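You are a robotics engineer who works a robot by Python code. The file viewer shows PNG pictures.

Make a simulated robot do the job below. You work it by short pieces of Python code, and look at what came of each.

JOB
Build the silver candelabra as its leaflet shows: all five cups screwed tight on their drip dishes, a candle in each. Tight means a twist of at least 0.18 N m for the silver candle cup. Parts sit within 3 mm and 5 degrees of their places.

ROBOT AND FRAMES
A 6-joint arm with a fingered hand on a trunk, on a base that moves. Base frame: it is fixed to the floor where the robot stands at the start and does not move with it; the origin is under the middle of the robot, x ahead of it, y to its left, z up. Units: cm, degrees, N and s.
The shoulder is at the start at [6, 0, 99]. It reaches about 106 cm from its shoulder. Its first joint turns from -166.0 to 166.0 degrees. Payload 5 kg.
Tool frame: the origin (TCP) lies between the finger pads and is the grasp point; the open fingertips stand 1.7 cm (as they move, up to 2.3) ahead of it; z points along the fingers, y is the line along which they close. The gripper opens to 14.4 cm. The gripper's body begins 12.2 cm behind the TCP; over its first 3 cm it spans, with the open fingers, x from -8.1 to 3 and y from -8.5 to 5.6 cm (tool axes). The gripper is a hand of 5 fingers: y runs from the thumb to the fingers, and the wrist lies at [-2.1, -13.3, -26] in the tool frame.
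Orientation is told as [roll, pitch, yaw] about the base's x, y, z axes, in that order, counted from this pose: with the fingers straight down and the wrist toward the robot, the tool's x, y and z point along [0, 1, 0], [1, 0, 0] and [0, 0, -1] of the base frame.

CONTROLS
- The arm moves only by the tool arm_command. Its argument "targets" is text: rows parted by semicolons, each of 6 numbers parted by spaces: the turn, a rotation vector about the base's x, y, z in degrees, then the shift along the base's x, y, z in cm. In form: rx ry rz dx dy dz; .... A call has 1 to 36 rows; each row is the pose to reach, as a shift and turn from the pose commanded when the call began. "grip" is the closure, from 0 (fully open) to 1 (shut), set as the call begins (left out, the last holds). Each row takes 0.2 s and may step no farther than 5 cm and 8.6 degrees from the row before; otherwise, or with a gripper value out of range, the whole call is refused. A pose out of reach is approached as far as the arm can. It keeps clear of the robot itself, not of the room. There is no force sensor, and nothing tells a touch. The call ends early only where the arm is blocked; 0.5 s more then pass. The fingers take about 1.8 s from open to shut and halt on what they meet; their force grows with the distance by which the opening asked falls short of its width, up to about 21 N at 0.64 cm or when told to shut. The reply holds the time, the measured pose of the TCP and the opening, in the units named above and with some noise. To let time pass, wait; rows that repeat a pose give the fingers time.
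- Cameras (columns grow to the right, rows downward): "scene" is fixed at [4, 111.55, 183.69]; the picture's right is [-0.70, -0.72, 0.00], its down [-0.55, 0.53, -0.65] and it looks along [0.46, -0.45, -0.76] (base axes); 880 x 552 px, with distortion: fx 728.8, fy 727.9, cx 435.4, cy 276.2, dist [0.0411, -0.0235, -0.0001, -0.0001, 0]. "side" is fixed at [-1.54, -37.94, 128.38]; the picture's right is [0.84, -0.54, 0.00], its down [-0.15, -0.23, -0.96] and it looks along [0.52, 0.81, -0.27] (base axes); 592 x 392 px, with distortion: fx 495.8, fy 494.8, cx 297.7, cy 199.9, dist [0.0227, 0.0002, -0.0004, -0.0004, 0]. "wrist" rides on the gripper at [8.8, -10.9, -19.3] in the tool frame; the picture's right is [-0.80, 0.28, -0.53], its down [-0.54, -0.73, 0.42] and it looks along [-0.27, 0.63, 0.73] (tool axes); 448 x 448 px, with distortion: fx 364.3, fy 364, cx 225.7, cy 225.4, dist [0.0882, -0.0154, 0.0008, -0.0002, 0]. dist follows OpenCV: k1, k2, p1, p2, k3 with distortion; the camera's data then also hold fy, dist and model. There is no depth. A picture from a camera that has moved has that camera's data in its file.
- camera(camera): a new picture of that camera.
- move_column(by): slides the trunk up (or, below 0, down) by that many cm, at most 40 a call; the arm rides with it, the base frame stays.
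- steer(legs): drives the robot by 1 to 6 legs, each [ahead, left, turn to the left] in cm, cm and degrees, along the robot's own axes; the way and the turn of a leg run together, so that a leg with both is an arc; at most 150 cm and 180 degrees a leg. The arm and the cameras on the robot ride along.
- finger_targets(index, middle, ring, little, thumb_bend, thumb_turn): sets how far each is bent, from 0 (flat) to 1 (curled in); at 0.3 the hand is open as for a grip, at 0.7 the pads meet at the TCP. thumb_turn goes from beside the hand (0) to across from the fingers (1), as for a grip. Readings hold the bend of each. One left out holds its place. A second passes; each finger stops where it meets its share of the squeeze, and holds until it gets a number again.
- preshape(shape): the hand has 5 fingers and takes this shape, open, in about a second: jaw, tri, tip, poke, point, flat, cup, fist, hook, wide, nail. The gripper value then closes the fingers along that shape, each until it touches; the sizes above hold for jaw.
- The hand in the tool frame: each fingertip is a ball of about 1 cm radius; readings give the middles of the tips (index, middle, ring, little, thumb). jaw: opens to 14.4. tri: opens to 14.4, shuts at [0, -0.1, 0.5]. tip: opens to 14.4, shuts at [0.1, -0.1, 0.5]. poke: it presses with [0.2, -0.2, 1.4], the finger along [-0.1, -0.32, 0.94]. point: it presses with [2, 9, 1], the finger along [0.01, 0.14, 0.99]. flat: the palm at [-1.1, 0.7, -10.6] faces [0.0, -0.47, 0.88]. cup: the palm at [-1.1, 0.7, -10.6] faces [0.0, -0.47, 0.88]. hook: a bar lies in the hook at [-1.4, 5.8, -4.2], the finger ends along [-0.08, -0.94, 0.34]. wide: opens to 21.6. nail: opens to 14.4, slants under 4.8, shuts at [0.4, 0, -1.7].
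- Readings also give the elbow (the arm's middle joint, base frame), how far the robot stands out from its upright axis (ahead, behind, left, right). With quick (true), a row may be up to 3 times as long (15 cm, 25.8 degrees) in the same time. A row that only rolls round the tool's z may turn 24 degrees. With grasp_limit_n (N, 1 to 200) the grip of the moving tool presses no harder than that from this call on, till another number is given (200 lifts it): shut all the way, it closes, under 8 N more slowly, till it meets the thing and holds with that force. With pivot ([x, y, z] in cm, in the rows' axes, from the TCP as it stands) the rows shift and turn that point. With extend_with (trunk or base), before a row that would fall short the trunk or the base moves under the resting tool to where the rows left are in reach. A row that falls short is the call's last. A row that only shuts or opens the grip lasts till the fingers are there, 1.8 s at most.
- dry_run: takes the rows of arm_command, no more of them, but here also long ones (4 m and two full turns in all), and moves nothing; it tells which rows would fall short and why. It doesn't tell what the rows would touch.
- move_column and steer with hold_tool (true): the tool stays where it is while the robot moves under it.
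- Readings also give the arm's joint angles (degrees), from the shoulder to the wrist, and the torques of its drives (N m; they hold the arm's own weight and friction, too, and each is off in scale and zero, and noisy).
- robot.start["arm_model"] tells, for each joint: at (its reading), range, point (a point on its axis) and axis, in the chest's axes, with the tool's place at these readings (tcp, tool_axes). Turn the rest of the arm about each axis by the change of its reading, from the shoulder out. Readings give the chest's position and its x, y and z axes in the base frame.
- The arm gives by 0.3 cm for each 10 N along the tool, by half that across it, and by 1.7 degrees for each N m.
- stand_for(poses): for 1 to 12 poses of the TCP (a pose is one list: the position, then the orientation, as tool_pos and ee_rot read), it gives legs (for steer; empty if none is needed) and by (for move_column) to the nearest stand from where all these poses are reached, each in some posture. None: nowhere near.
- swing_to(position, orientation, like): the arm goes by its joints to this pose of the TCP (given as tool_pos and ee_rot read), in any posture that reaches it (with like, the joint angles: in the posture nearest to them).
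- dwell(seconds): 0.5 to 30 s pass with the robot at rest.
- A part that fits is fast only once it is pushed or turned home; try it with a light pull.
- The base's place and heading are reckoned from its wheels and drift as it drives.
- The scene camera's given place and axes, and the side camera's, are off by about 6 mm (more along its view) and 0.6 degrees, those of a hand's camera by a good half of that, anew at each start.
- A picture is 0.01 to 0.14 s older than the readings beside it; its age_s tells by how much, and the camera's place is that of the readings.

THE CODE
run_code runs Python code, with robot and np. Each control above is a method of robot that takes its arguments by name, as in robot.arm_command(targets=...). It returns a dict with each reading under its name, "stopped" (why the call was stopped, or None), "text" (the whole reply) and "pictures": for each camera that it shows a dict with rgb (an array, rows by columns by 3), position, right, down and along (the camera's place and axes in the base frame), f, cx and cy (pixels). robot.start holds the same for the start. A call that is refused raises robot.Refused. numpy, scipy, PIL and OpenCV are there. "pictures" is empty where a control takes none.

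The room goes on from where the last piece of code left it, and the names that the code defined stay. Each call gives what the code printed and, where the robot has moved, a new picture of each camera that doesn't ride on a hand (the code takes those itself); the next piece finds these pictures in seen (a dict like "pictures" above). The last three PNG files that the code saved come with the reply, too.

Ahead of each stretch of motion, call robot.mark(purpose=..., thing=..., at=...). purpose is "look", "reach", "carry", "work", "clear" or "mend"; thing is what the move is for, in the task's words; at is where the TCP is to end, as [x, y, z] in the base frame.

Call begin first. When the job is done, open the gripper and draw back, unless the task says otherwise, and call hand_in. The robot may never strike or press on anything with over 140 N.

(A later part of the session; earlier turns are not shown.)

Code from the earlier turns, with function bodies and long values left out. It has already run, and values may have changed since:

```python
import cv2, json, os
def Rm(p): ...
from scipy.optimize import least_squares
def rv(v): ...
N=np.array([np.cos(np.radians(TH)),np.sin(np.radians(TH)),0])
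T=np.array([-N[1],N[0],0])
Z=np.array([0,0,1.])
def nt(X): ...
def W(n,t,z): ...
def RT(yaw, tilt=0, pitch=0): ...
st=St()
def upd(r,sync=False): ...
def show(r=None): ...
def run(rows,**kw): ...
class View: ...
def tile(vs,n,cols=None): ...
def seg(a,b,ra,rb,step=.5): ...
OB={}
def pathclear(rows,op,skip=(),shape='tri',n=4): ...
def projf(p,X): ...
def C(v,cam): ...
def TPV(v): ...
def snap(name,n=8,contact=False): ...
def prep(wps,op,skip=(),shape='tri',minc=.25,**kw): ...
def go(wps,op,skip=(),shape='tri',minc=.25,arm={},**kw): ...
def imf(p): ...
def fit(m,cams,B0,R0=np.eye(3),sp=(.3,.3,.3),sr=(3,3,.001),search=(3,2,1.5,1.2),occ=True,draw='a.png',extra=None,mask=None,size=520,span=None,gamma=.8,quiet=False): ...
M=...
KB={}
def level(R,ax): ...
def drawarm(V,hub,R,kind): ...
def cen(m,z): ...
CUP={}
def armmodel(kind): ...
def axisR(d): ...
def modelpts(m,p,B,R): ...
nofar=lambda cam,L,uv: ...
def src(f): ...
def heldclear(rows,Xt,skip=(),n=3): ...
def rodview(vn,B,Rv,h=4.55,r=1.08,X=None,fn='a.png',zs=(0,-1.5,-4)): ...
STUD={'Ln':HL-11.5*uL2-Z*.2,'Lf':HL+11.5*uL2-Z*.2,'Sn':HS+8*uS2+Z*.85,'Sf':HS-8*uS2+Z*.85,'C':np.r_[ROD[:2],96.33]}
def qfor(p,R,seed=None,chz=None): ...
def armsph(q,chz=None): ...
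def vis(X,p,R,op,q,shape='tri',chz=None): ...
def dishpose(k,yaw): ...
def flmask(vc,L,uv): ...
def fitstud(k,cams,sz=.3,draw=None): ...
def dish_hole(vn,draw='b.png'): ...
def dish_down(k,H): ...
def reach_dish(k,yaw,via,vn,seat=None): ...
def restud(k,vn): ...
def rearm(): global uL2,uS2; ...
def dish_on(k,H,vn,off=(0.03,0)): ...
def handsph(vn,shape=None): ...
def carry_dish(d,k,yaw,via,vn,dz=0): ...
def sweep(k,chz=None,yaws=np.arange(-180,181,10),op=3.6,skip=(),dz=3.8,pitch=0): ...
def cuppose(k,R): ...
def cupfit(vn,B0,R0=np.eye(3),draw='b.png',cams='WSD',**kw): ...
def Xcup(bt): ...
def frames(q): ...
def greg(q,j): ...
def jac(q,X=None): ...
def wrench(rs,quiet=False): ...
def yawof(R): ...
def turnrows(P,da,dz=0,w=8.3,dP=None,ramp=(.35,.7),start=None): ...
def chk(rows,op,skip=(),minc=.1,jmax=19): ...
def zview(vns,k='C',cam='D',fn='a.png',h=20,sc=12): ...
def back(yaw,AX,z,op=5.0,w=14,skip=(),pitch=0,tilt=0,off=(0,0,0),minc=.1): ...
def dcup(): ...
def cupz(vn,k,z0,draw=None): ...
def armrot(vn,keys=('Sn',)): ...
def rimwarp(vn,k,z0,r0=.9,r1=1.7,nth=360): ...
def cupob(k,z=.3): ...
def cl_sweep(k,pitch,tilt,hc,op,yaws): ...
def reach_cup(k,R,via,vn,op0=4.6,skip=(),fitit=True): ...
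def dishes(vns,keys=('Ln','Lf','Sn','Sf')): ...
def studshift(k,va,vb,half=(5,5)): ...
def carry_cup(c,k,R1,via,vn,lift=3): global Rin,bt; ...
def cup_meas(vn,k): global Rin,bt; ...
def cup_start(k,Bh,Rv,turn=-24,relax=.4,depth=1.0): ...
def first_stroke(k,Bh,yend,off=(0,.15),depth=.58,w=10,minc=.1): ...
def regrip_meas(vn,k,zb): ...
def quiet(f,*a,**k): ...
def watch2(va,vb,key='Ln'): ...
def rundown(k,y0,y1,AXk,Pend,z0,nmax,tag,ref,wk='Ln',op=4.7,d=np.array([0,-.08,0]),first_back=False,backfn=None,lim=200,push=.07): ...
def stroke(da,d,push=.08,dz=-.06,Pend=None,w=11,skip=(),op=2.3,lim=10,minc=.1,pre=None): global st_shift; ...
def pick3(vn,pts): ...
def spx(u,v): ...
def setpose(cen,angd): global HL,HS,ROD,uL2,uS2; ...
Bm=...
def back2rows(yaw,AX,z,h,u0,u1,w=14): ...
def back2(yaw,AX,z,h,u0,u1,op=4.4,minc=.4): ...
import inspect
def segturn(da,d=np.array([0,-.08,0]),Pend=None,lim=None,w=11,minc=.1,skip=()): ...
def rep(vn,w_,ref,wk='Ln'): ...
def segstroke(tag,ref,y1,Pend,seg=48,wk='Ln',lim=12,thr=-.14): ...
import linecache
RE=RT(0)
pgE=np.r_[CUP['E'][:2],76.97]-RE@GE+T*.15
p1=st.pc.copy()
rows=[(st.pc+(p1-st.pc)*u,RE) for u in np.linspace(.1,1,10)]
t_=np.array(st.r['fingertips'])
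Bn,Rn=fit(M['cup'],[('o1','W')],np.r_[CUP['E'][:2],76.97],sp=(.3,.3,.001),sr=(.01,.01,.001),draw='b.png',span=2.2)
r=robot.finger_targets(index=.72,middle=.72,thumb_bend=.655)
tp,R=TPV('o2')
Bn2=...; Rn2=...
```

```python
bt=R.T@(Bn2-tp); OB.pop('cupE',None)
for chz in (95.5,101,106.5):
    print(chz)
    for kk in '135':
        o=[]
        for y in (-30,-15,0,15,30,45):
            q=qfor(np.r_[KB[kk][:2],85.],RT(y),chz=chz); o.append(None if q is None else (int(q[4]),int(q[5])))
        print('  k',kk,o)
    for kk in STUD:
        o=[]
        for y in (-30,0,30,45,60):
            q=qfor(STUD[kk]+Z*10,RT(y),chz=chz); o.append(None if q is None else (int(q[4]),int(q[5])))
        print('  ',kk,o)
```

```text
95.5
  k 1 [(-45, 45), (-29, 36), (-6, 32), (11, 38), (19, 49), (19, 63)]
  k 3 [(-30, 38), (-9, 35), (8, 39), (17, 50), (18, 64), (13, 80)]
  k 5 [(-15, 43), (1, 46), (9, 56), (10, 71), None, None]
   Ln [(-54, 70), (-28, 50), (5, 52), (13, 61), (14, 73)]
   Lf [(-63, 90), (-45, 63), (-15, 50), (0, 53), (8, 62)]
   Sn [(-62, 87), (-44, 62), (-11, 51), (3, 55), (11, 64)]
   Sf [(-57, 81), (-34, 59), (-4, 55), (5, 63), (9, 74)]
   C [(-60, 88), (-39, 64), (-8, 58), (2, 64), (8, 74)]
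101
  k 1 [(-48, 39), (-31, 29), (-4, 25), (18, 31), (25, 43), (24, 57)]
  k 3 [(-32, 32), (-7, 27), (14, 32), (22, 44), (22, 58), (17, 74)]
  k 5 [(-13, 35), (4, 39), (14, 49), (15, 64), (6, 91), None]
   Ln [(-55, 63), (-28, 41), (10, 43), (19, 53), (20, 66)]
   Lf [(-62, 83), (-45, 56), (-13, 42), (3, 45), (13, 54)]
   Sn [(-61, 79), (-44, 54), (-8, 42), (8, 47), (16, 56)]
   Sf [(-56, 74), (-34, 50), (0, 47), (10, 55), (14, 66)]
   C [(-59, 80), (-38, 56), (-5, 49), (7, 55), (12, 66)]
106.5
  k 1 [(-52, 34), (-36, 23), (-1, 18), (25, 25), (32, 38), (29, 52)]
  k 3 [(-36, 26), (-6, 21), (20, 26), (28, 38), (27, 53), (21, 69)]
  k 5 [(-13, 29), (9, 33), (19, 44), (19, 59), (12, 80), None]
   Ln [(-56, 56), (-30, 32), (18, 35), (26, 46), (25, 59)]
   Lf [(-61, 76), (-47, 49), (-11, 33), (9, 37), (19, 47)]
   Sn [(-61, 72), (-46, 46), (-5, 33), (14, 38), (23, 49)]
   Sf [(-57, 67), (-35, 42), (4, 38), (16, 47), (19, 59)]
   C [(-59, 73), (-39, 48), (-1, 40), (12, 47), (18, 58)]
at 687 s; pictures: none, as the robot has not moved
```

```python
robot.mark(purpose='carry',thing='silver candle cup',at=[float(x) for x in STUD['Sn']+Z*5.4])
r=robot.move_column(by=6.5); st.pc=st.pc+Z*6.5; upd(r); show(); print(r['chest position'])
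snap('o3'); tp,R=TPV('o3')
Bn3,Rn3=fit(M['cup'],[('o3','W')],tp+R@bt,sp=(.3,.3,.05),sr=(2,2,.001),draw='b.png',span=2.2,search=(4,3,2,1.2)); print(R.T@(Bn3-tp))
R1=RT(-46); p1=STUD['Sn']+Z*1.9-R1@bt
wps=[(np.r_[st.pc[:2],92.0],RE,2.0),(W(78,21,95),RT(-8)),(W(60,50,102),RT(-40)),(p1+Z*2.5,R1),(p1,R1,1.0)]
rowsC,ok=prep(wps,2.3,shape='out5.6',blend=3); print(heldclear(rowsC,Xcup(bt),skip=('board','table')))
```

```text
t 688.1 stopped None ntz [85.43 16.06 86.84] err [-0.04 -0.25 -0.08] rot err [0.1 0.  0.1] open 2.96 bend [0.62, 0.63, 0.44, 0.44, 0.65, 1.0]
  tips [[1.09, 2.32, 0.73], [-1.65, 2.25, 0.55], [-3.91, 5.88, 0.11], [-5.69, 5.91, -1.7], [0.22, -2.17, 0.36]]
  q [2.5, 35.8, 0.0, 81.7, 18.1, 35.3, -51.0] tau [0.85, -32.81, -0.19, -19.77, 0.83, -0.82, 0.36]
[-4.81, 40.23, 102.12]
fit ntz [85.1  16.26 83.41] axis(n,t deg) [ 8.53 -3.14] yaw 0.0 sd [0.05 0.04 0.05 0.62 0.72 0.  ] bias [-0.02] npts [147]
[ 0.05 -0.4   3.5 ]
rows 26 qmin [-65.1   -8.12   0.    80.75 -64.81  31.62 -51.  ] qmax [  2.5   35.8    0.   118.92  18.1   88.84  80.22] maxstep 8.1 err 0.01
  clear [(0.88, 'k3', 'indextip', 0), (1.01, 'dishC', 'index', 25), (1.29, 'cC', 'index', 25), (1.53, 'shelf', 'palm', 3)]
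  OK
[(0.66, 'S', 25), (0.75, 'dishSn', 25), (2.18, 'k3', 0)]
at 688 s; pictures: scene, side, b.png
```

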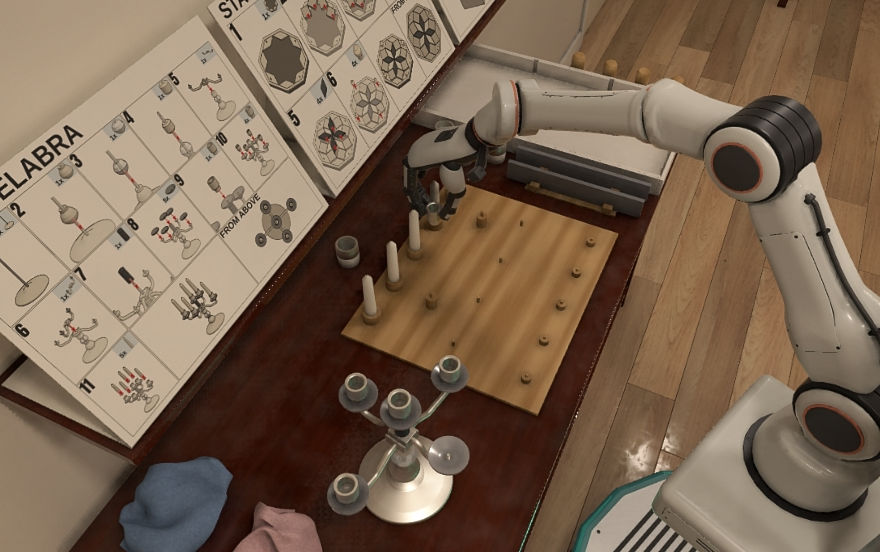

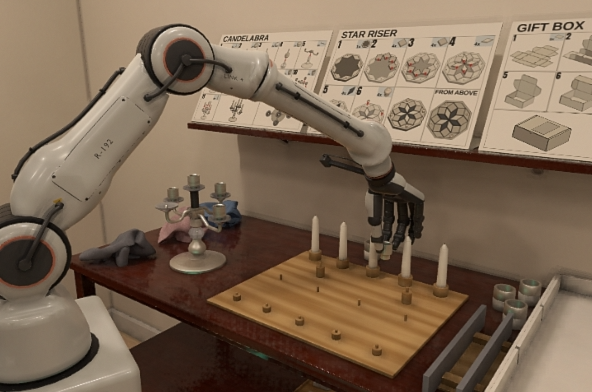

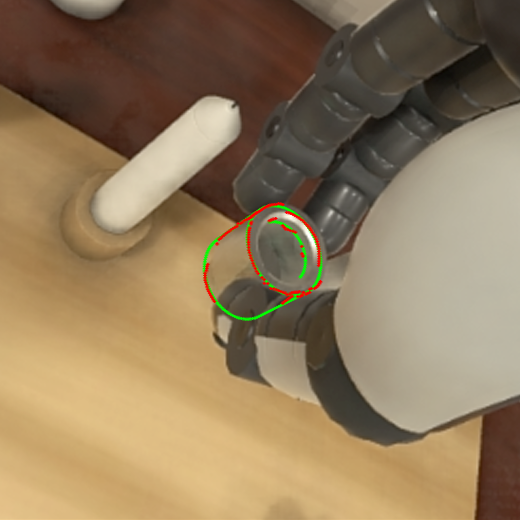

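```python
vs=[View(C(v,'W'),(170,255,280,365),6,gamma=.9) for v in ('o2','o3')]
X=tp+R@[0,0,2]
vs2=[View(C('o3','S'),center=X,half=22,sc=15,gamma=.8),View(C('o3','D'),center=X,half=18,sc=18,gamma=.8)]
tile(vs+vs2,'a.png',2)
```

```text
at 688 s; pictures: a.png
```

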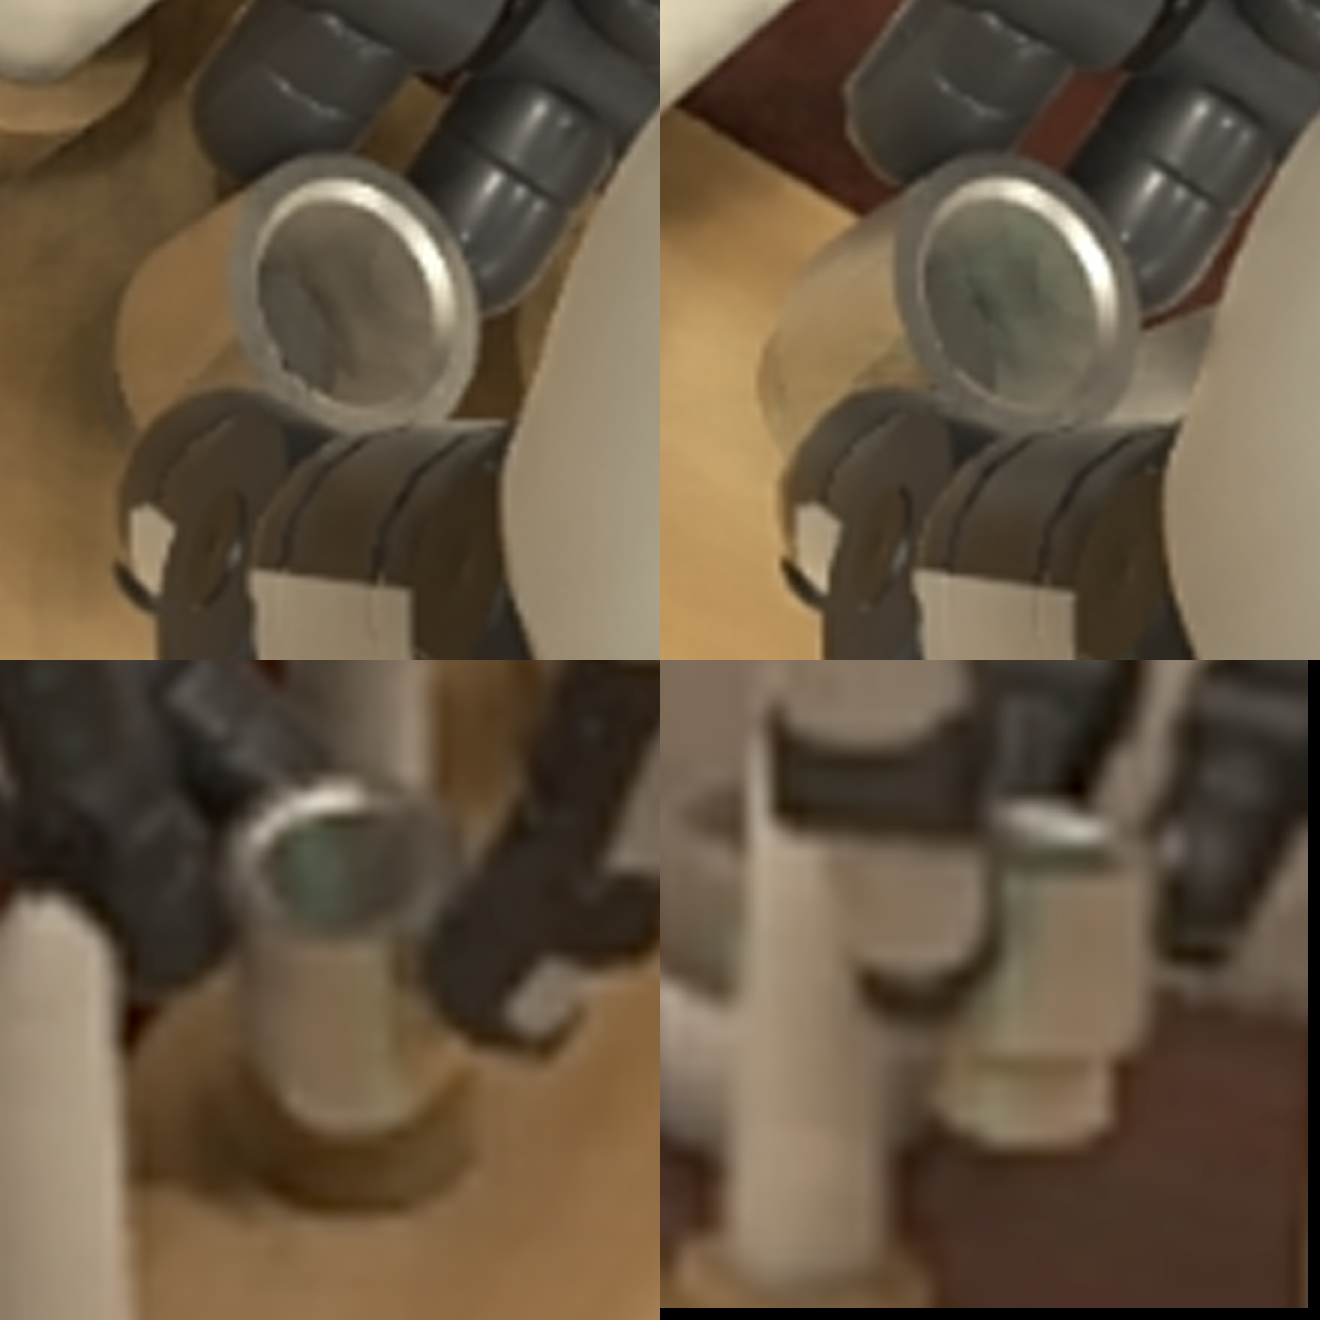

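```python
Bn3,Rn3=cupfit('o3',Bn3,Rn3,search=(2,1.5,1.2),extra=np.vstack([seg(KB['3'],KB['3']+12*Z,1.05,.87,.3)]))
Bn3,Rn3=cupfit('o3',Bn3,Rn3,search=(2,1.5,1.2),extra=np.vstack([seg(KB['3'],KB['3']+12*Z,1.05,.87,.3)]))
bt=R.T@(Bn3-tp); axE=R.T@Rn3[:,2]; print(bt,axE)
R1=level(RT(-44),axE); p1=STUD['Sn']+Z*1.9-R1@bt+T*.12
wps=[(np.r_[st.pc[:2],92.0],RE,2.0),(W(78,21,95),RT(-8)),(W(60,50,102),level(RT(-38),axE)),(p1+Z*2.5,R1),(p1,R1,1.0)]
rowsC,ok=prep(wps,2.3,shape='out5.6',blend=3); hc=heldclear(rowsC,Xcup(bt),skip=('board','table')); print(hc)
```

```text
fit ntz [85.14 16.23 83.32] axis(n,t deg) [ 8.66 -3.26] yaw 0.0 sd [0.05 0.04 0.04 0.6  0.68 0.  ] bias [0.01 0.03 0.16] npts [143, 55, 38]
fit ntz [85.16 16.22 83.31] axis(n,t deg) [ 8.48 -3.22] yaw 0.0 sd [0.05 0.04 0.04 0.61 0.68 0.  ] bias [-0.02  0.03  0.17] npts [145, 54, 40]
[ 0.02 -0.34  3.61] [-0.05  0.15 -0.99]
rows 28 qmin [-69.53  -8.71   0.    80.78 -74.82  29.29 -51.  ] qmax [  2.5   35.8    0.   122.29  18.1   94.48  81.29] maxstep 8.0 err 0.01
  clear [(0.88, 'k3', 'indextip', 0), (1.52, 'dishC', 'index', 27), (1.56, 'cC', 'index', 27), (1.57, 'shelf', 'palm', 3)]
  OK
[(0.62, 'dishSn', 27), (0.66, 'S', 27), (2.16, 'k3', 0)]
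at 688 s; pictures: b.png
```

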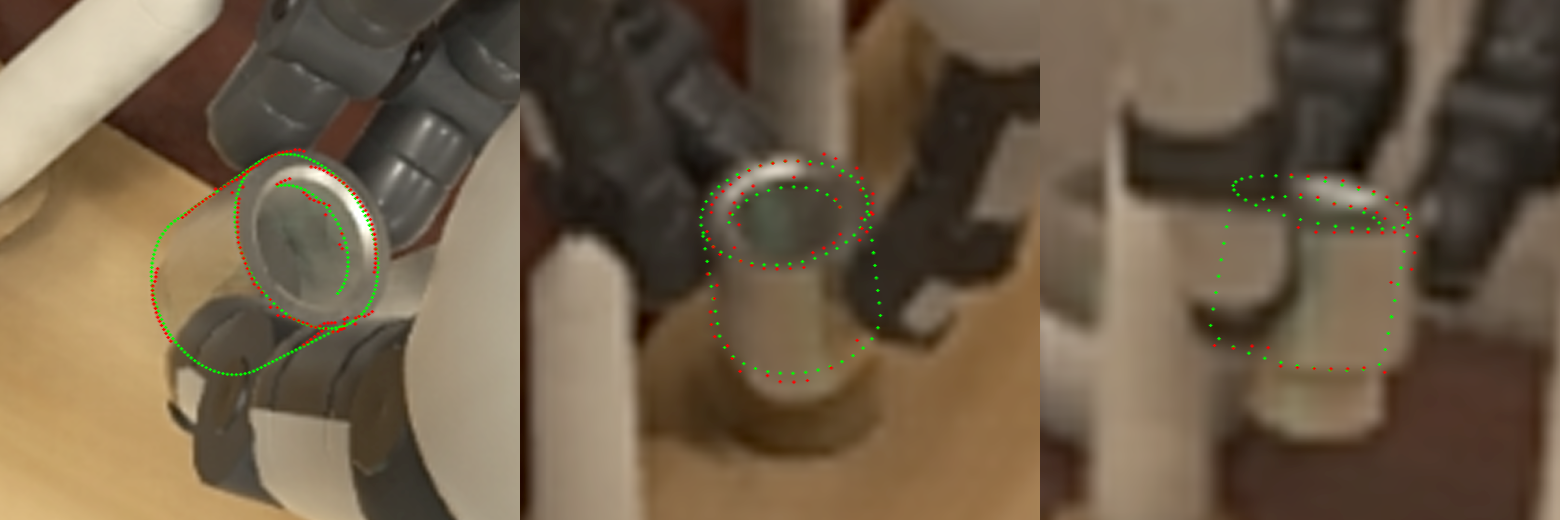

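```python
wr=C('o3','W')['right']; wr=np.array(wr); sh=np.r_[wr[:2],0]; sh/=np.linalg.norm(sh)
ex=np.vstack([seg(KB['3'],KB['3']+12*Z,1.05,.87,.3)])
Bn4,Rn4=cupfit('o3',Bn3+sh*.17,Rn3,search=(1.2,1.2,1.0,1.0),extra=ex,sr=(5,5,.001))
bt=R.T@(Bn4-tp); axE=R.T@Rn4[:,2]; print(bt,axE)
```

```text
fit ntz [84.87 16.39 83.44] axis(n,t deg) [14.72 -7.52] yaw 0.0 sd [0.06 0.04 0.05 0.64 0.78 0.  ] bias [0.3  0.01 0.25] npts [143, 44, 34]
[ 0.19 -0.64  3.47] [-0.13  0.26 -0.96]
at 688 s; pictures: b.png
```

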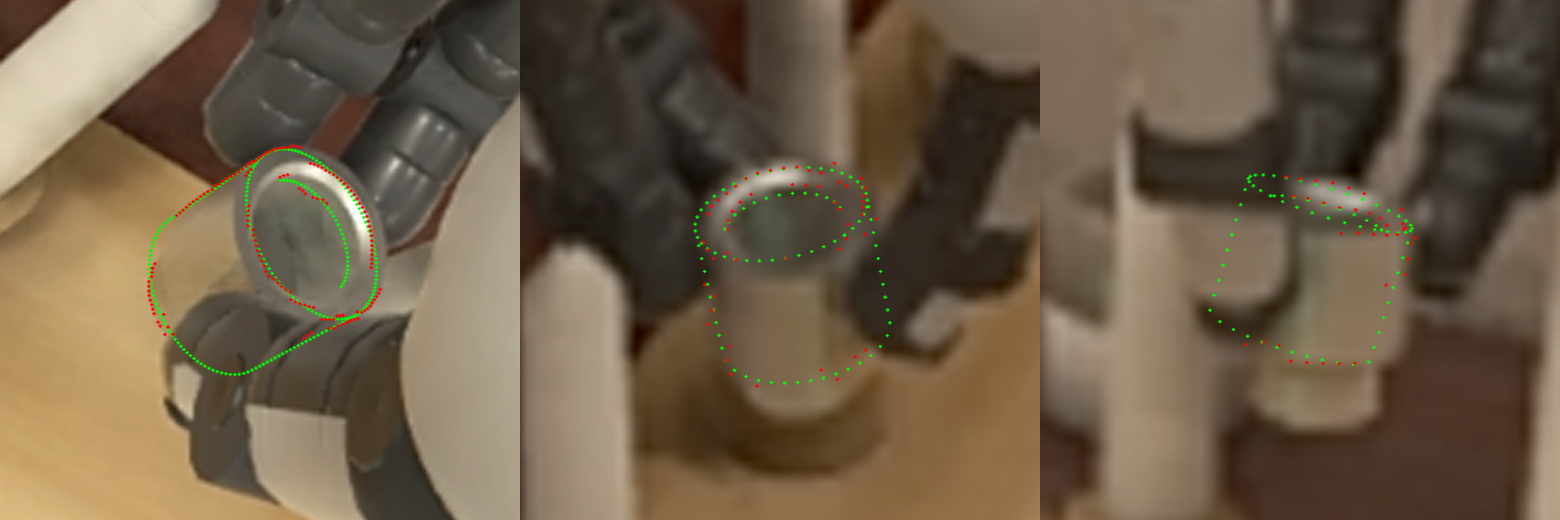

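```python
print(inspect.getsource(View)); print(M['cup']); 
def manfit(vn,rim,body,B0,R0,org,sc,xo=0,cam='W',sp=(.5,.5,.08),sr=8):
    p=C(vn,cam); f=lambda P:(np.array(P,float)-[xo,0]+.5)/sc-.5+org
    rim,body=f(rim),f(body); a=np.linspace(0,2*np.pi,360)
    circ=lambda z,r:np.c_[r*np.cos(a),r*np.sin(a),0*a+z]
    def res(x):
        B=B0+x[:3]; R=rv([x[3],x[4],0])@R0
        u1=projf(p,B+circ(3.85,1.54)@R.T); u2=projf(p,B+np.vstack([circ(3.85,1.54),circ(1.25,1.54)])@R.T)
        h1=cv2.convexHull((u1*100).astype(np.float32)); h2=cv2.convexHull((u2*100).astype(np.float32))
        return np.r_[[cv2.pointPolygonTest(h1,tuple(map(float,q*100)),True)/100/.4 for q in rim],[cv2.pointPolygonTest(h2,tuple(map(float,q*100)),True)/100/.4 for q in body],x[:3]/sp,x[3:]/sr]
    so=least_squares(res,np.zeros(5),diff_step=None,x_scale=[.1,.1,.1,1,1],jac='3-point',method='trf') if False else None
    x=np.zeros(5); hs=np.array([.01,.01,.01,.2,.2])
    for it in range(8):
        r0=res(x); J=np.array([(res(x+h*e)-res(x-h*e))/(2*h) for h,e in zip(hs,np.eye(5))]).T; x-=np.linalg.lstsq(J,r0,rcond=None)[0]
    print('res',np.round(res(x),1),'sd',np.sqrt(np.diag(np.linalg.inv(J.T@J))))
    return B0+x[:3],rv([x[3],x[4],0])@R0
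Bm,Rm=manfit('o3',[(1000,152),(1141,330),(1050,428),(893,265),(925,182),(1090,197),(1115,403),(925,365)],[(800,268),(770,325),(757,380),(762,410),(775,445),(850,222),(900,186)],tp+R@[-.2,0,3.5],np.eye(3),np.array([170,255]),6,660)
print(R.T@(Bm-tp),np.degrees(nt(Rm[:,2])[:2]))
vs=[]
for cam,h,sc in (('W',45,6),('S',18,15),('D',15,18)):
    p=C('o3',cam); V=View(p,center=Bm+Z*2,half=h,sc=sc,gamma=.8); V.dots(Bm+modelpts(M['cup'],p,Bm,Rm)[0]@Rm.T,(0,255,0),1); 
    a=np.linspace(0,2*np.pi,30); V.dots(Bm+np.c_[1.08*np.cos(a),1.08*np.sin(a),0*a]@Rm.T,(255,0,0),1); vs.append(V)
tile(vs,'b.png')
```

```text
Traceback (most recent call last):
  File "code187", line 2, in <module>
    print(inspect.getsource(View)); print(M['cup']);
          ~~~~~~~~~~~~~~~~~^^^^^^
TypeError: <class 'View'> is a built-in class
at 688 s; pictures: none, as the robot has not moved
```

```python
print(M['cup']); print(M['candle'])
def manfit(vn,rim,body,B0,R0,org,sc,xo=0,cam='W',sp=(.5,.5,.08),sr=8):
    p=C(vn,cam); f=lambda P:(np.array(P,float)-[xo,0]+.5)/sc-.5+org
    rim,body=f(rim),f(body); a=np.linspace(0,2*np.pi,360)
    circ=lambda z,r:np.c_[r*np.cos(a),r*np.sin(a),0*a+z]
    def res(x):
        B=B0+x[:3]; R=rv([x[3],x[4],0])@R0
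        u1=projf(p,B+circ(3.85,1.54)@R.T); u2=projf(p,B+np.vstack([circ(3.85,1.54),circ(1.25,1.54)])@R.T)
        h1=cv2.convexHull((u1*100).astype(np.float32)); h2=cv2.convexHull((u2*100).astype(np.float32))
        return np.r_[[cv2.pointPolygonTest(h1,tuple(map(float,q*100)),True)/100/.4 for q in rim],[cv2.pointPolygonTest(h2,tuple(map(float,q*100)),True)/100/.4 for q in body],x[:3]/sp,x[3:]/sr]
    x=np.zeros(5); hs=np.array([.01,.01,.01,.2,.2])
    for it in range(8):
        r0=res(x); J=np.array([(res(x+h*e)-res(x-h*e))/(2*h) for h,e in zip(hs,np.eye(5))]).T; x-=np.linalg.lstsq(J,r0,rcond=None)[0]
    print('res',np.round(res(x),1),'sd',np.sqrt(np.diag(np.linalg.inv(J.T@J))))
    return B0+x[:3],rv([x[3],x[4],0])@R0
Bm,Rm=manfit('o3',[(1000,152),(1141,330),(1050,428),(893,265),(925,182),(1090,197),(1115,403),(925,365)],[(800,268),(770,325),(757,380),(762,410),(775,445),(850,222),(900,186)],tp+R@[-.2,0,3.5],np.eye(3),np.array([170,255]),6,660)
print(R.T@(Bm-tp),np.degrees(nt(Rm[:,2])[:2]))
vs=[]
for cam,h,sc in (('W',45,6),('S',18,15),('D',15,18)):
    p=C('o3',cam); V=View(p,center=Bm+Z*2,half=h,sc=sc,gamma=.8); V.dots(Bm+modelpts(M['cup'],p,Bm,Rm)[0]@Rm.T,(0,255,0),1); 
    a=np.linspace(0,2*np.pi,30); V.dots(Bm+np.c_[1.08*np.cos(a),1.08*np.sin(a),0*a]@Rm.T,(255,0,0),1); vs.append(V)
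tile(vs,'b.png')
```

```text
{'circles': [(3.85, 1.53, 'all'), (3.62, 1.05, 'far', 1)], 'hulls': [{'prof': [(1.3, 1.5), (3.85, 1.53)], 'keep': (1.0, 3.7)}]}
{'hulls': [{'prof': [(2.4, 1.01), (11, 0.86), (12.25, 0.18)], 'keep': (2.8, 12.1)}]}
res [-0.5 -2.2  3.1  0.6  4.  -4.3  0.1 -1.9  0.6  2.7 -2.  -2.9 -3.9 -1.7 -0.8 -0.9 -0.1  3.2 -0.3  1. ] sd [0.05 0.03 0.06 0.52 0.59]
[-0.09 -0.42  3.25] [ 8.34 -0.13]
Traceback (most recent call last):
  File "code188", line 21, in <module>
    p=C('o3',cam); V=View(p,center=Bm+Z*2,half=h,sc=sc,gamma=.8); V.dots(Bm+modelpts(M['cup'],p,Bm,Rm)[0]@Rm.T,(0,255,0),1);
                     ~~~~^^^^^^^^^^^^^^^^^^^^^^^^^^^^^^^^^^^^^^^
  File "code8", line 9, in __init__
    c=proj(p,center) if len(center)==3 else center
      ~~~~^^^^^^^^^^
  File "code19", line 12, in <lambda>
    proj=lambda p,X: projf(p,np.array(X,float)).squeeze()
                     ~~~~~^^^^^^^^^^^^^^^^^^^^^
  File "code19", line 10, in projf
    c=(np.atleast_2d(X)-p['position'])@Rm(p).T; x=c[:,0]/c[:,2]; y=c[:,1]/c[:,2]; k1,k2,p1,p2,k3=p['dist']; r2=x*x+y*y; f=1+k1*r2+k2*r2*r2
                                       ~~^^^
TypeError: 'numpy.ndarray' object is not callable
at 688 s; pictures: none, as the robot has not moved
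```

```python
Rcup=Rm.copy()
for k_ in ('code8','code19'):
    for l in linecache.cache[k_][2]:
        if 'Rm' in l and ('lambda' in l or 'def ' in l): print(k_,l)
Rm=lambda p: np.array([p['right'],p['down'],p['along']])
def drawcup(vn,B,Rq,fn='b.png'):
    vs=[]
    for cam,h,sc in (('W',40,8),('S',18,17),('D',16,20)):
        p=C(vn,cam); V=View(p,center=B+Z*2,half=h,sc=sc,gamma=.8); V.dots(B+modelpts(M['cup'],p,B,Rq)[0]@Rq.T,(0,255,0),1)
        a=np.linspace(0,2*np.pi,30); V.dots(B+np.c_[1.08*np.cos(a),1.08*np.sin(a),0*a]@Rq.T,(255,0,0),1); vs.append(V)
    tile(vs,fn)
Rt_=rv(5*np.cross(Z,N)); top=Bn2+Rn2[:,2]*3.85; top=tp+R@(TPV('o2')[1].T@(top-TPV('o2')[0]))
drawcup('o3',top-Rt_[:,2]*3.85,Rt_,'a.png'); print(R.T@(top-Rt_[:,2]*3.85-tp))
drawcup('o3',Bm,Rcup,'b.png')
```

```text
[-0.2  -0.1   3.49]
at 688 s; pictures: a.png, b.png
```

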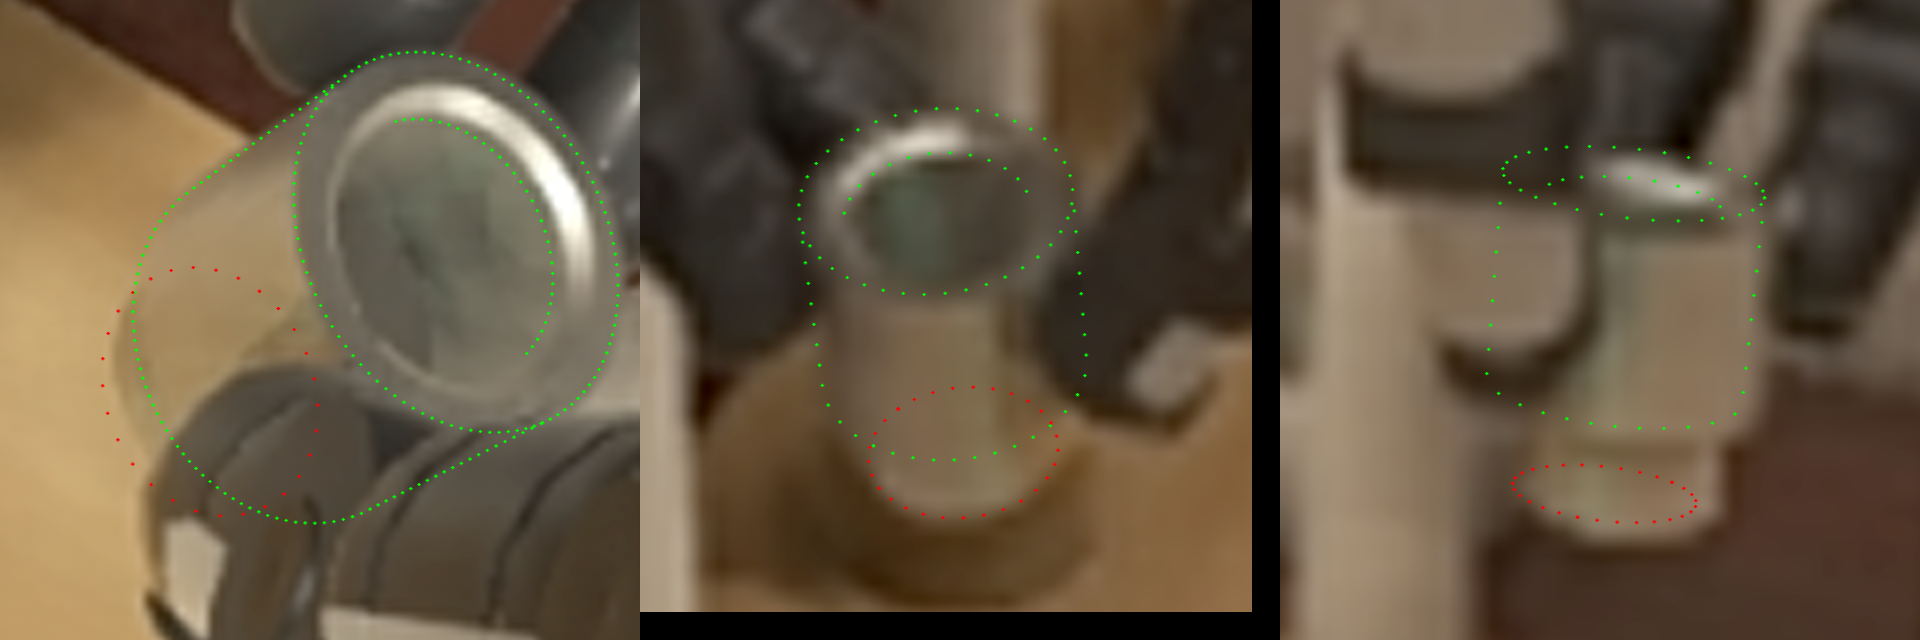

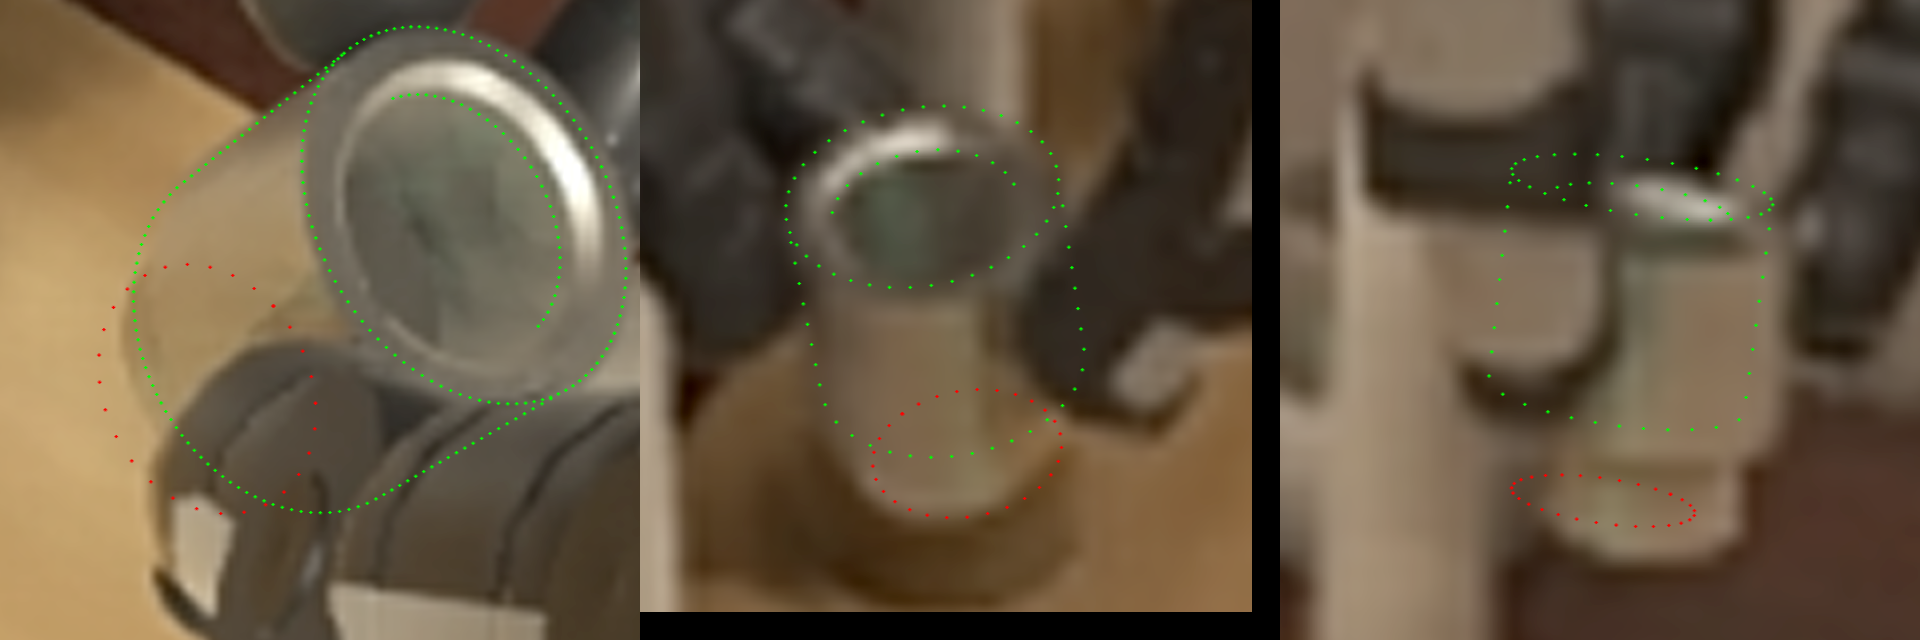

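```python
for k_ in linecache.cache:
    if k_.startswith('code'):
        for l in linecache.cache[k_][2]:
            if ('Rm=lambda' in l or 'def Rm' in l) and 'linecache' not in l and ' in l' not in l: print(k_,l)
Rt_=rv(4.5*np.cross(Z,N)); bt=np.array([-.2,-.07,3.5]); axE=R.T@Rt_[:,2]; RinE=R.T@Rt_
R1=level(RT(-46),axE); p1=STUD['Sn']+Z*1.9-R1@bt+T*.12
wps=[(np.r_[st.pc[:2],92.0],RE,2.0),(W(78,21,95),RT(-8)),(W(60,50,102),level(RT(-38),axE)),(p1+Z*2.5,R1),(p1,R1,1.0)]
rowsC,ok=prep(wps,2.3,shape='out5.6',blend=3,v=3.6); hc=heldclear(rowsC,Xcup(bt),skip=('board','table')); print(hc)
if ok and hc[0][0]>.3:
    run(rowsC); wrench([st.r]); snap('o4'); tp,R=TPV('o4')
    drawcup('o4',tp+R@bt,R@RinE,'a.png')
    Bh,Rv=cupfit('o4',tp+R@bt,R@RinE,search=(1.5,1.2,1.),sr=(1.5,1.5,.001)); print(R.T@(Bh-tp),nt(Bh-STUD['Sn']))
```

```text
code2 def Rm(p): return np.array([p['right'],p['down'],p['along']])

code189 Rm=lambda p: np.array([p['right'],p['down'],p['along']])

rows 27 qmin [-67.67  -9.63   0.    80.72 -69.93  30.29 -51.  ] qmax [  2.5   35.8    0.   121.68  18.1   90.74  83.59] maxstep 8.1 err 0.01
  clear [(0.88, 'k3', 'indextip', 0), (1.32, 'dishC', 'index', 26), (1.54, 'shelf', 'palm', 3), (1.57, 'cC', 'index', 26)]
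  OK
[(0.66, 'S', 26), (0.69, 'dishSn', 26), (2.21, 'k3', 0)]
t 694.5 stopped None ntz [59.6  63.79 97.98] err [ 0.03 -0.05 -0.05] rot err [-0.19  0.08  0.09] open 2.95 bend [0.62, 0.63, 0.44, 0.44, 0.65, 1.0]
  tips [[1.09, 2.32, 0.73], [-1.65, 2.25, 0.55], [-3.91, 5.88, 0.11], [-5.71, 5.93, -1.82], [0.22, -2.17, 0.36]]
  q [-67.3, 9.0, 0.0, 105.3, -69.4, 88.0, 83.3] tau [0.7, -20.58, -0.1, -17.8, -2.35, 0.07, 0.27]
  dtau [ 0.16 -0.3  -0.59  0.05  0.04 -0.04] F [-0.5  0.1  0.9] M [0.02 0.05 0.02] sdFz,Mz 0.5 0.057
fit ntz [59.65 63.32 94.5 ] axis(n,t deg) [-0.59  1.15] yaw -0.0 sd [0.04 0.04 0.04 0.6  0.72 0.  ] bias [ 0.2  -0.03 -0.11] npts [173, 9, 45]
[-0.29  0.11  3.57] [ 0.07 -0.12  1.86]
at 695 s; pictures: scene, side, a.png, b.png
```

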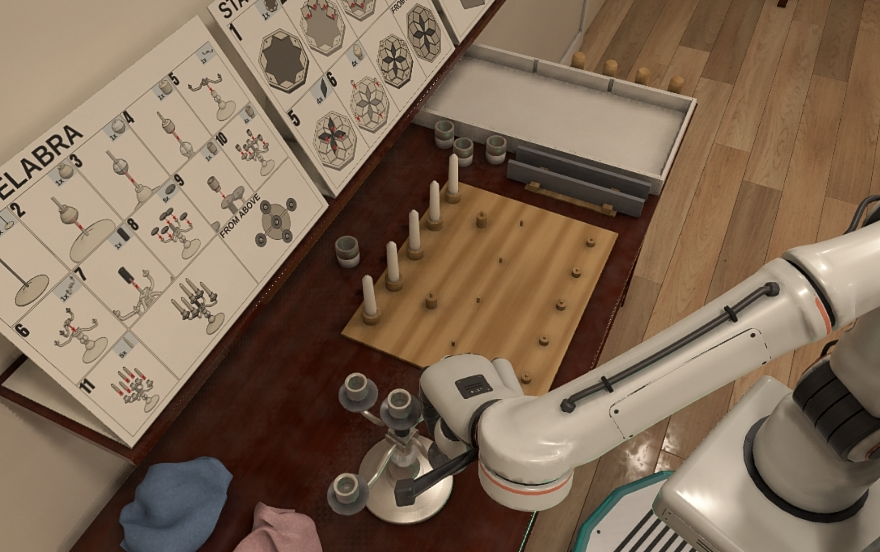

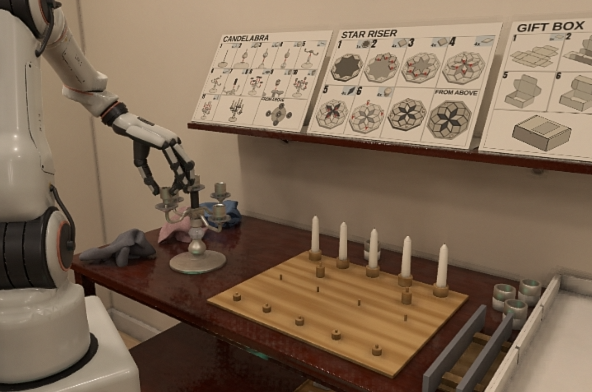

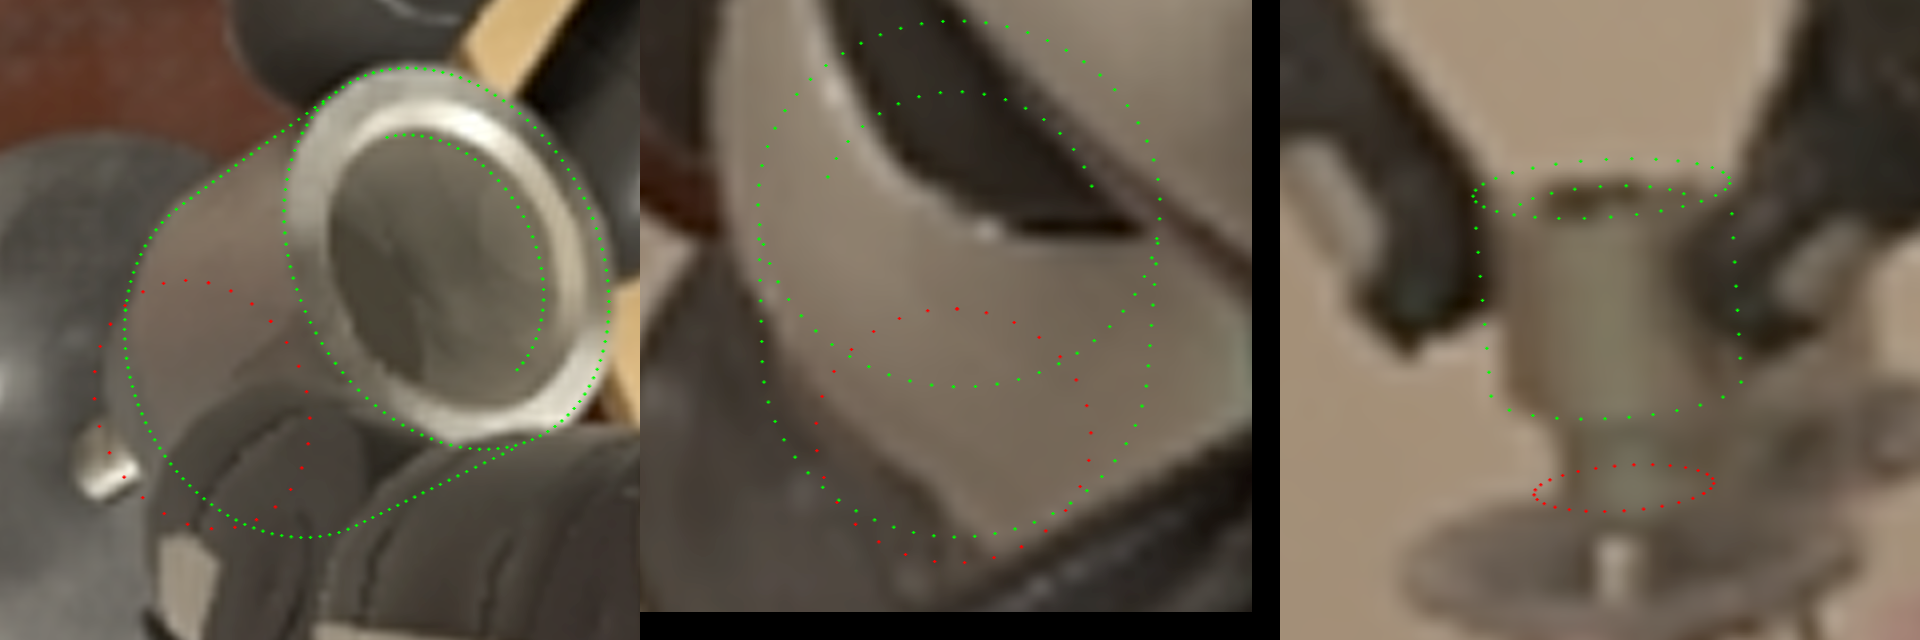

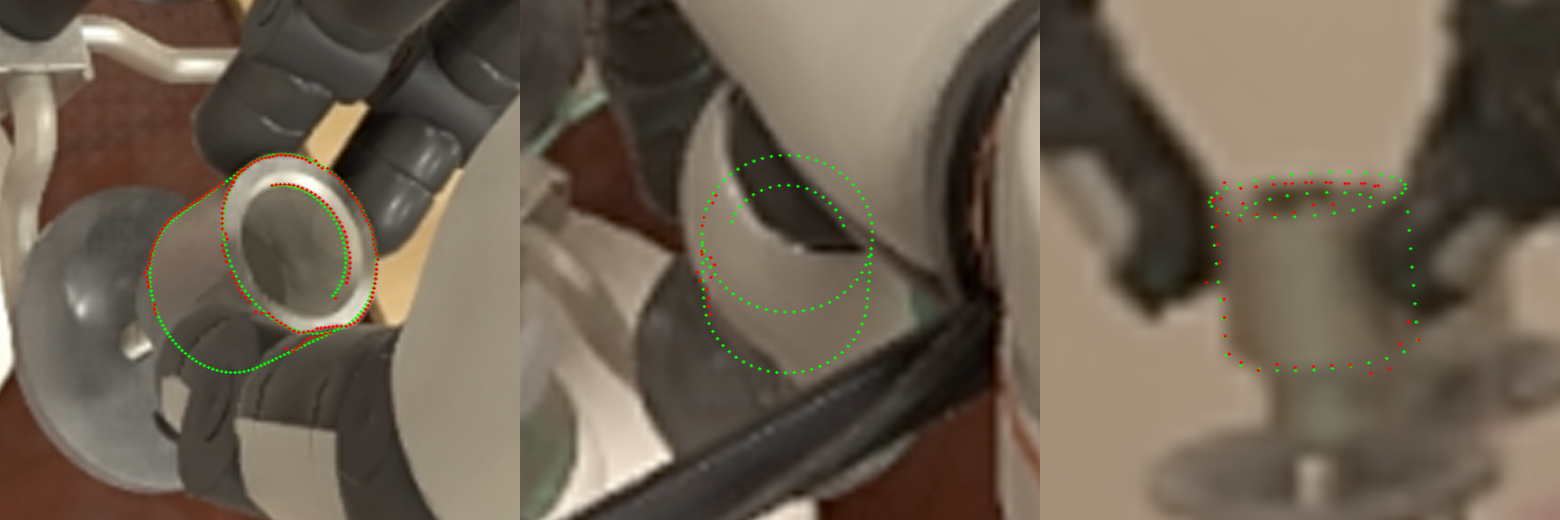

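```python
X=STUD['Sn']; ex=np.array([[*(Bh+Z*zz),1.6] for zz in(1.5,2.2,3,3.5)]+[[*(Bh+Z*.5),1.2]])
Bd,_=fit(M['dishW'],[('o4','W')],X+Z*1.13,sp=(.3,.3,.001),sr=(.001,.001,.001),extra=ex,draw=True); v1=fit.vs
print('dish W rel',nt(Bd-X))
Bw,Rw=fit(M['cup'],[('o4','W')],tp+R@np.array([-.2,-.07,3.5]),R@RinE,search=(1.5,1.2,1.),sp=(.3,.3,.03),sr=(2,2,.001),draw=True,span=1.1); v2=fit.vs
print('cup W rel dish',nt(Bw-Bd),R.T@(Bw-tp))
p=C('o4','D'); V=View(p,center=X+Z*2.5,half=17,sc=15.3,gamma=.8)
a=np.linspace(0,2*np.pi,40); cr=lambda B,z,r:B+np.c_[r*np.cos(a),r*np.sin(a),0*a+z]
V.dots(cr(X,1.13,2.81),(0,255,0),1); V.line(np.array([X,X+Z*1.28])); V.dots(cr(Bh,0,.95),(255,0,0),1); V.dots(cr(Bh,1.3,1.5),(255,0,0),1)
tile(v1+v2+[V],'a.png')
print(nt(np.array(p['right'])))
```

```text
fit ntz [59.57 63.64 93.77] axis(n,t deg) [-0.  0.] yaw 0.0 sd [0.01 0.02 0.   0.   0.   0.  ] bias [-0.01] npts [71]
dish W rel [-0.01  0.2   1.13]
fit ntz [59.65 63.37 94.55] axis(n,t deg) [-0.73  1.1 ] yaw -0.0 sd [0.05 0.04 0.03 0.61 0.74 0.  ] bias [0.13] npts [175]
cup W rel dish [ 0.07 -0.26  0.78] [-0.25  0.08  3.51]
[ 0.61 -0.79  0.  ]
at 695 s; pictures: a.png
```

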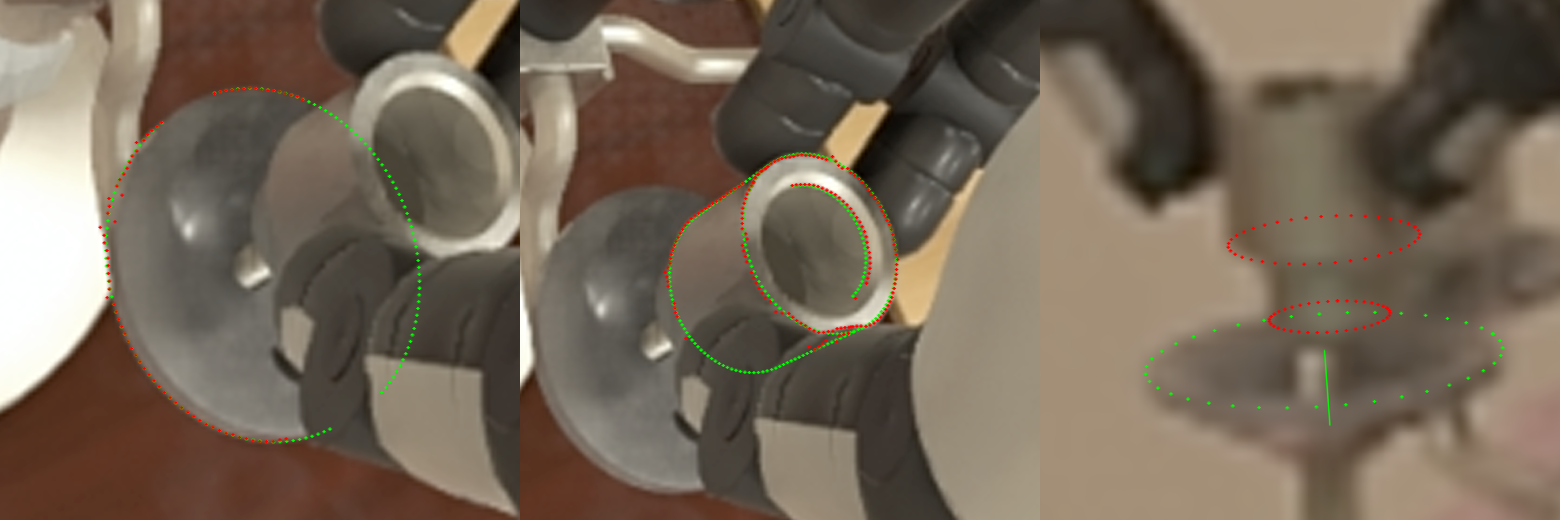

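```python
k='Sn'
Bh=STUD[k]+N*.07-T*.15+Z*1.89; bt=R.T@(Bh-tp); Rv=Rw; print(bt)
print(pathclear(turnrows(STUD[k],-125,-1.3,w=8),2.3,(),'out5.6',n=4))
w_=cup_start(k,Bh,Rv,turn=-18,relax=.3)
snap('o5'); tp,R=TPV('o5'); print('foot shift',watch2('o4','o5','Ln'))
B5,R5=fit(M['cup'],[('o5','W'),('o5','D')],tp+R@bt,np.eye(3),search=(1.5,1.2,1.),sp=(.3,.3,.1),sr=(2,2,.001),draw='b.png',span=1.1); print(nt(B5-STUD[k]),R.T@(B5-tp))
```

```text
[-0.31  0.14  3.54]
[(0.26, 'cC', 'thumb', 17), (0.29, 'dishC', 'thumbtip', 17), (1.36, 'dishSn', 'thumbtip', 17), (2.18, 'S', 'thumbtip', 17)]
rows 6 qmin [-67.38   9.     0.    95.89 -69.89  87.45  83.3 ] qmax [-66.76  17.28   0.   105.3  -68.44 102.74  88.61] maxstep 4.3 err 0.0
  clear [(1.09, 'dishC', 'index', 1), (1.5, 'cC', 'index', 1), (1.81, 'dishSn', 'thumbtip', 5)]
t 696.1 stopped None ntz [59.61 63.75 97.42] err [-0.08 -0.18  0.27] rot err [ 0.14 -0.44 -0.26] open 2.94 bend [0.62, 0.63, 0.44, 0.44, 0.65, 1.0]
  tips [[1.09, 2.32, 0.73], [-1.65, 2.25, 0.55], [-3.91, 5.88, 0.11], [-5.71, 5.93, -1.82], [0.09, -2.0, 0.45]]
  q [-66.5, 16.4, 0.0, 96.5, -69.9, 102.5, 88.9] tau [1.12, -21.13, -0.05, -15.65, -1.94, 0.25, 0.25]
  dtau [ 0.58  1.68  1.07  0.31  0.03 -0.06] F [ 0.4 -0.7 -3.2] M [0.01 0.03 0.01] sdFz,Mz 0.5 0.055
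foot shift [ 0.01  0.    0.02 -0.01]
fit ntz [59.57 63.33 93.85] axis(n,t deg) [-0.6   0.95] yaw -0.0 sd [0.03 0.04 0.03 0.55 0.54 0.  ] bias [ 0.17 -0.08] npts [179, 43]
[-0.01 -0.11  1.21] [-0.29  0.14  3.49]
at 696 s; pictures: scene, side, b.png
```

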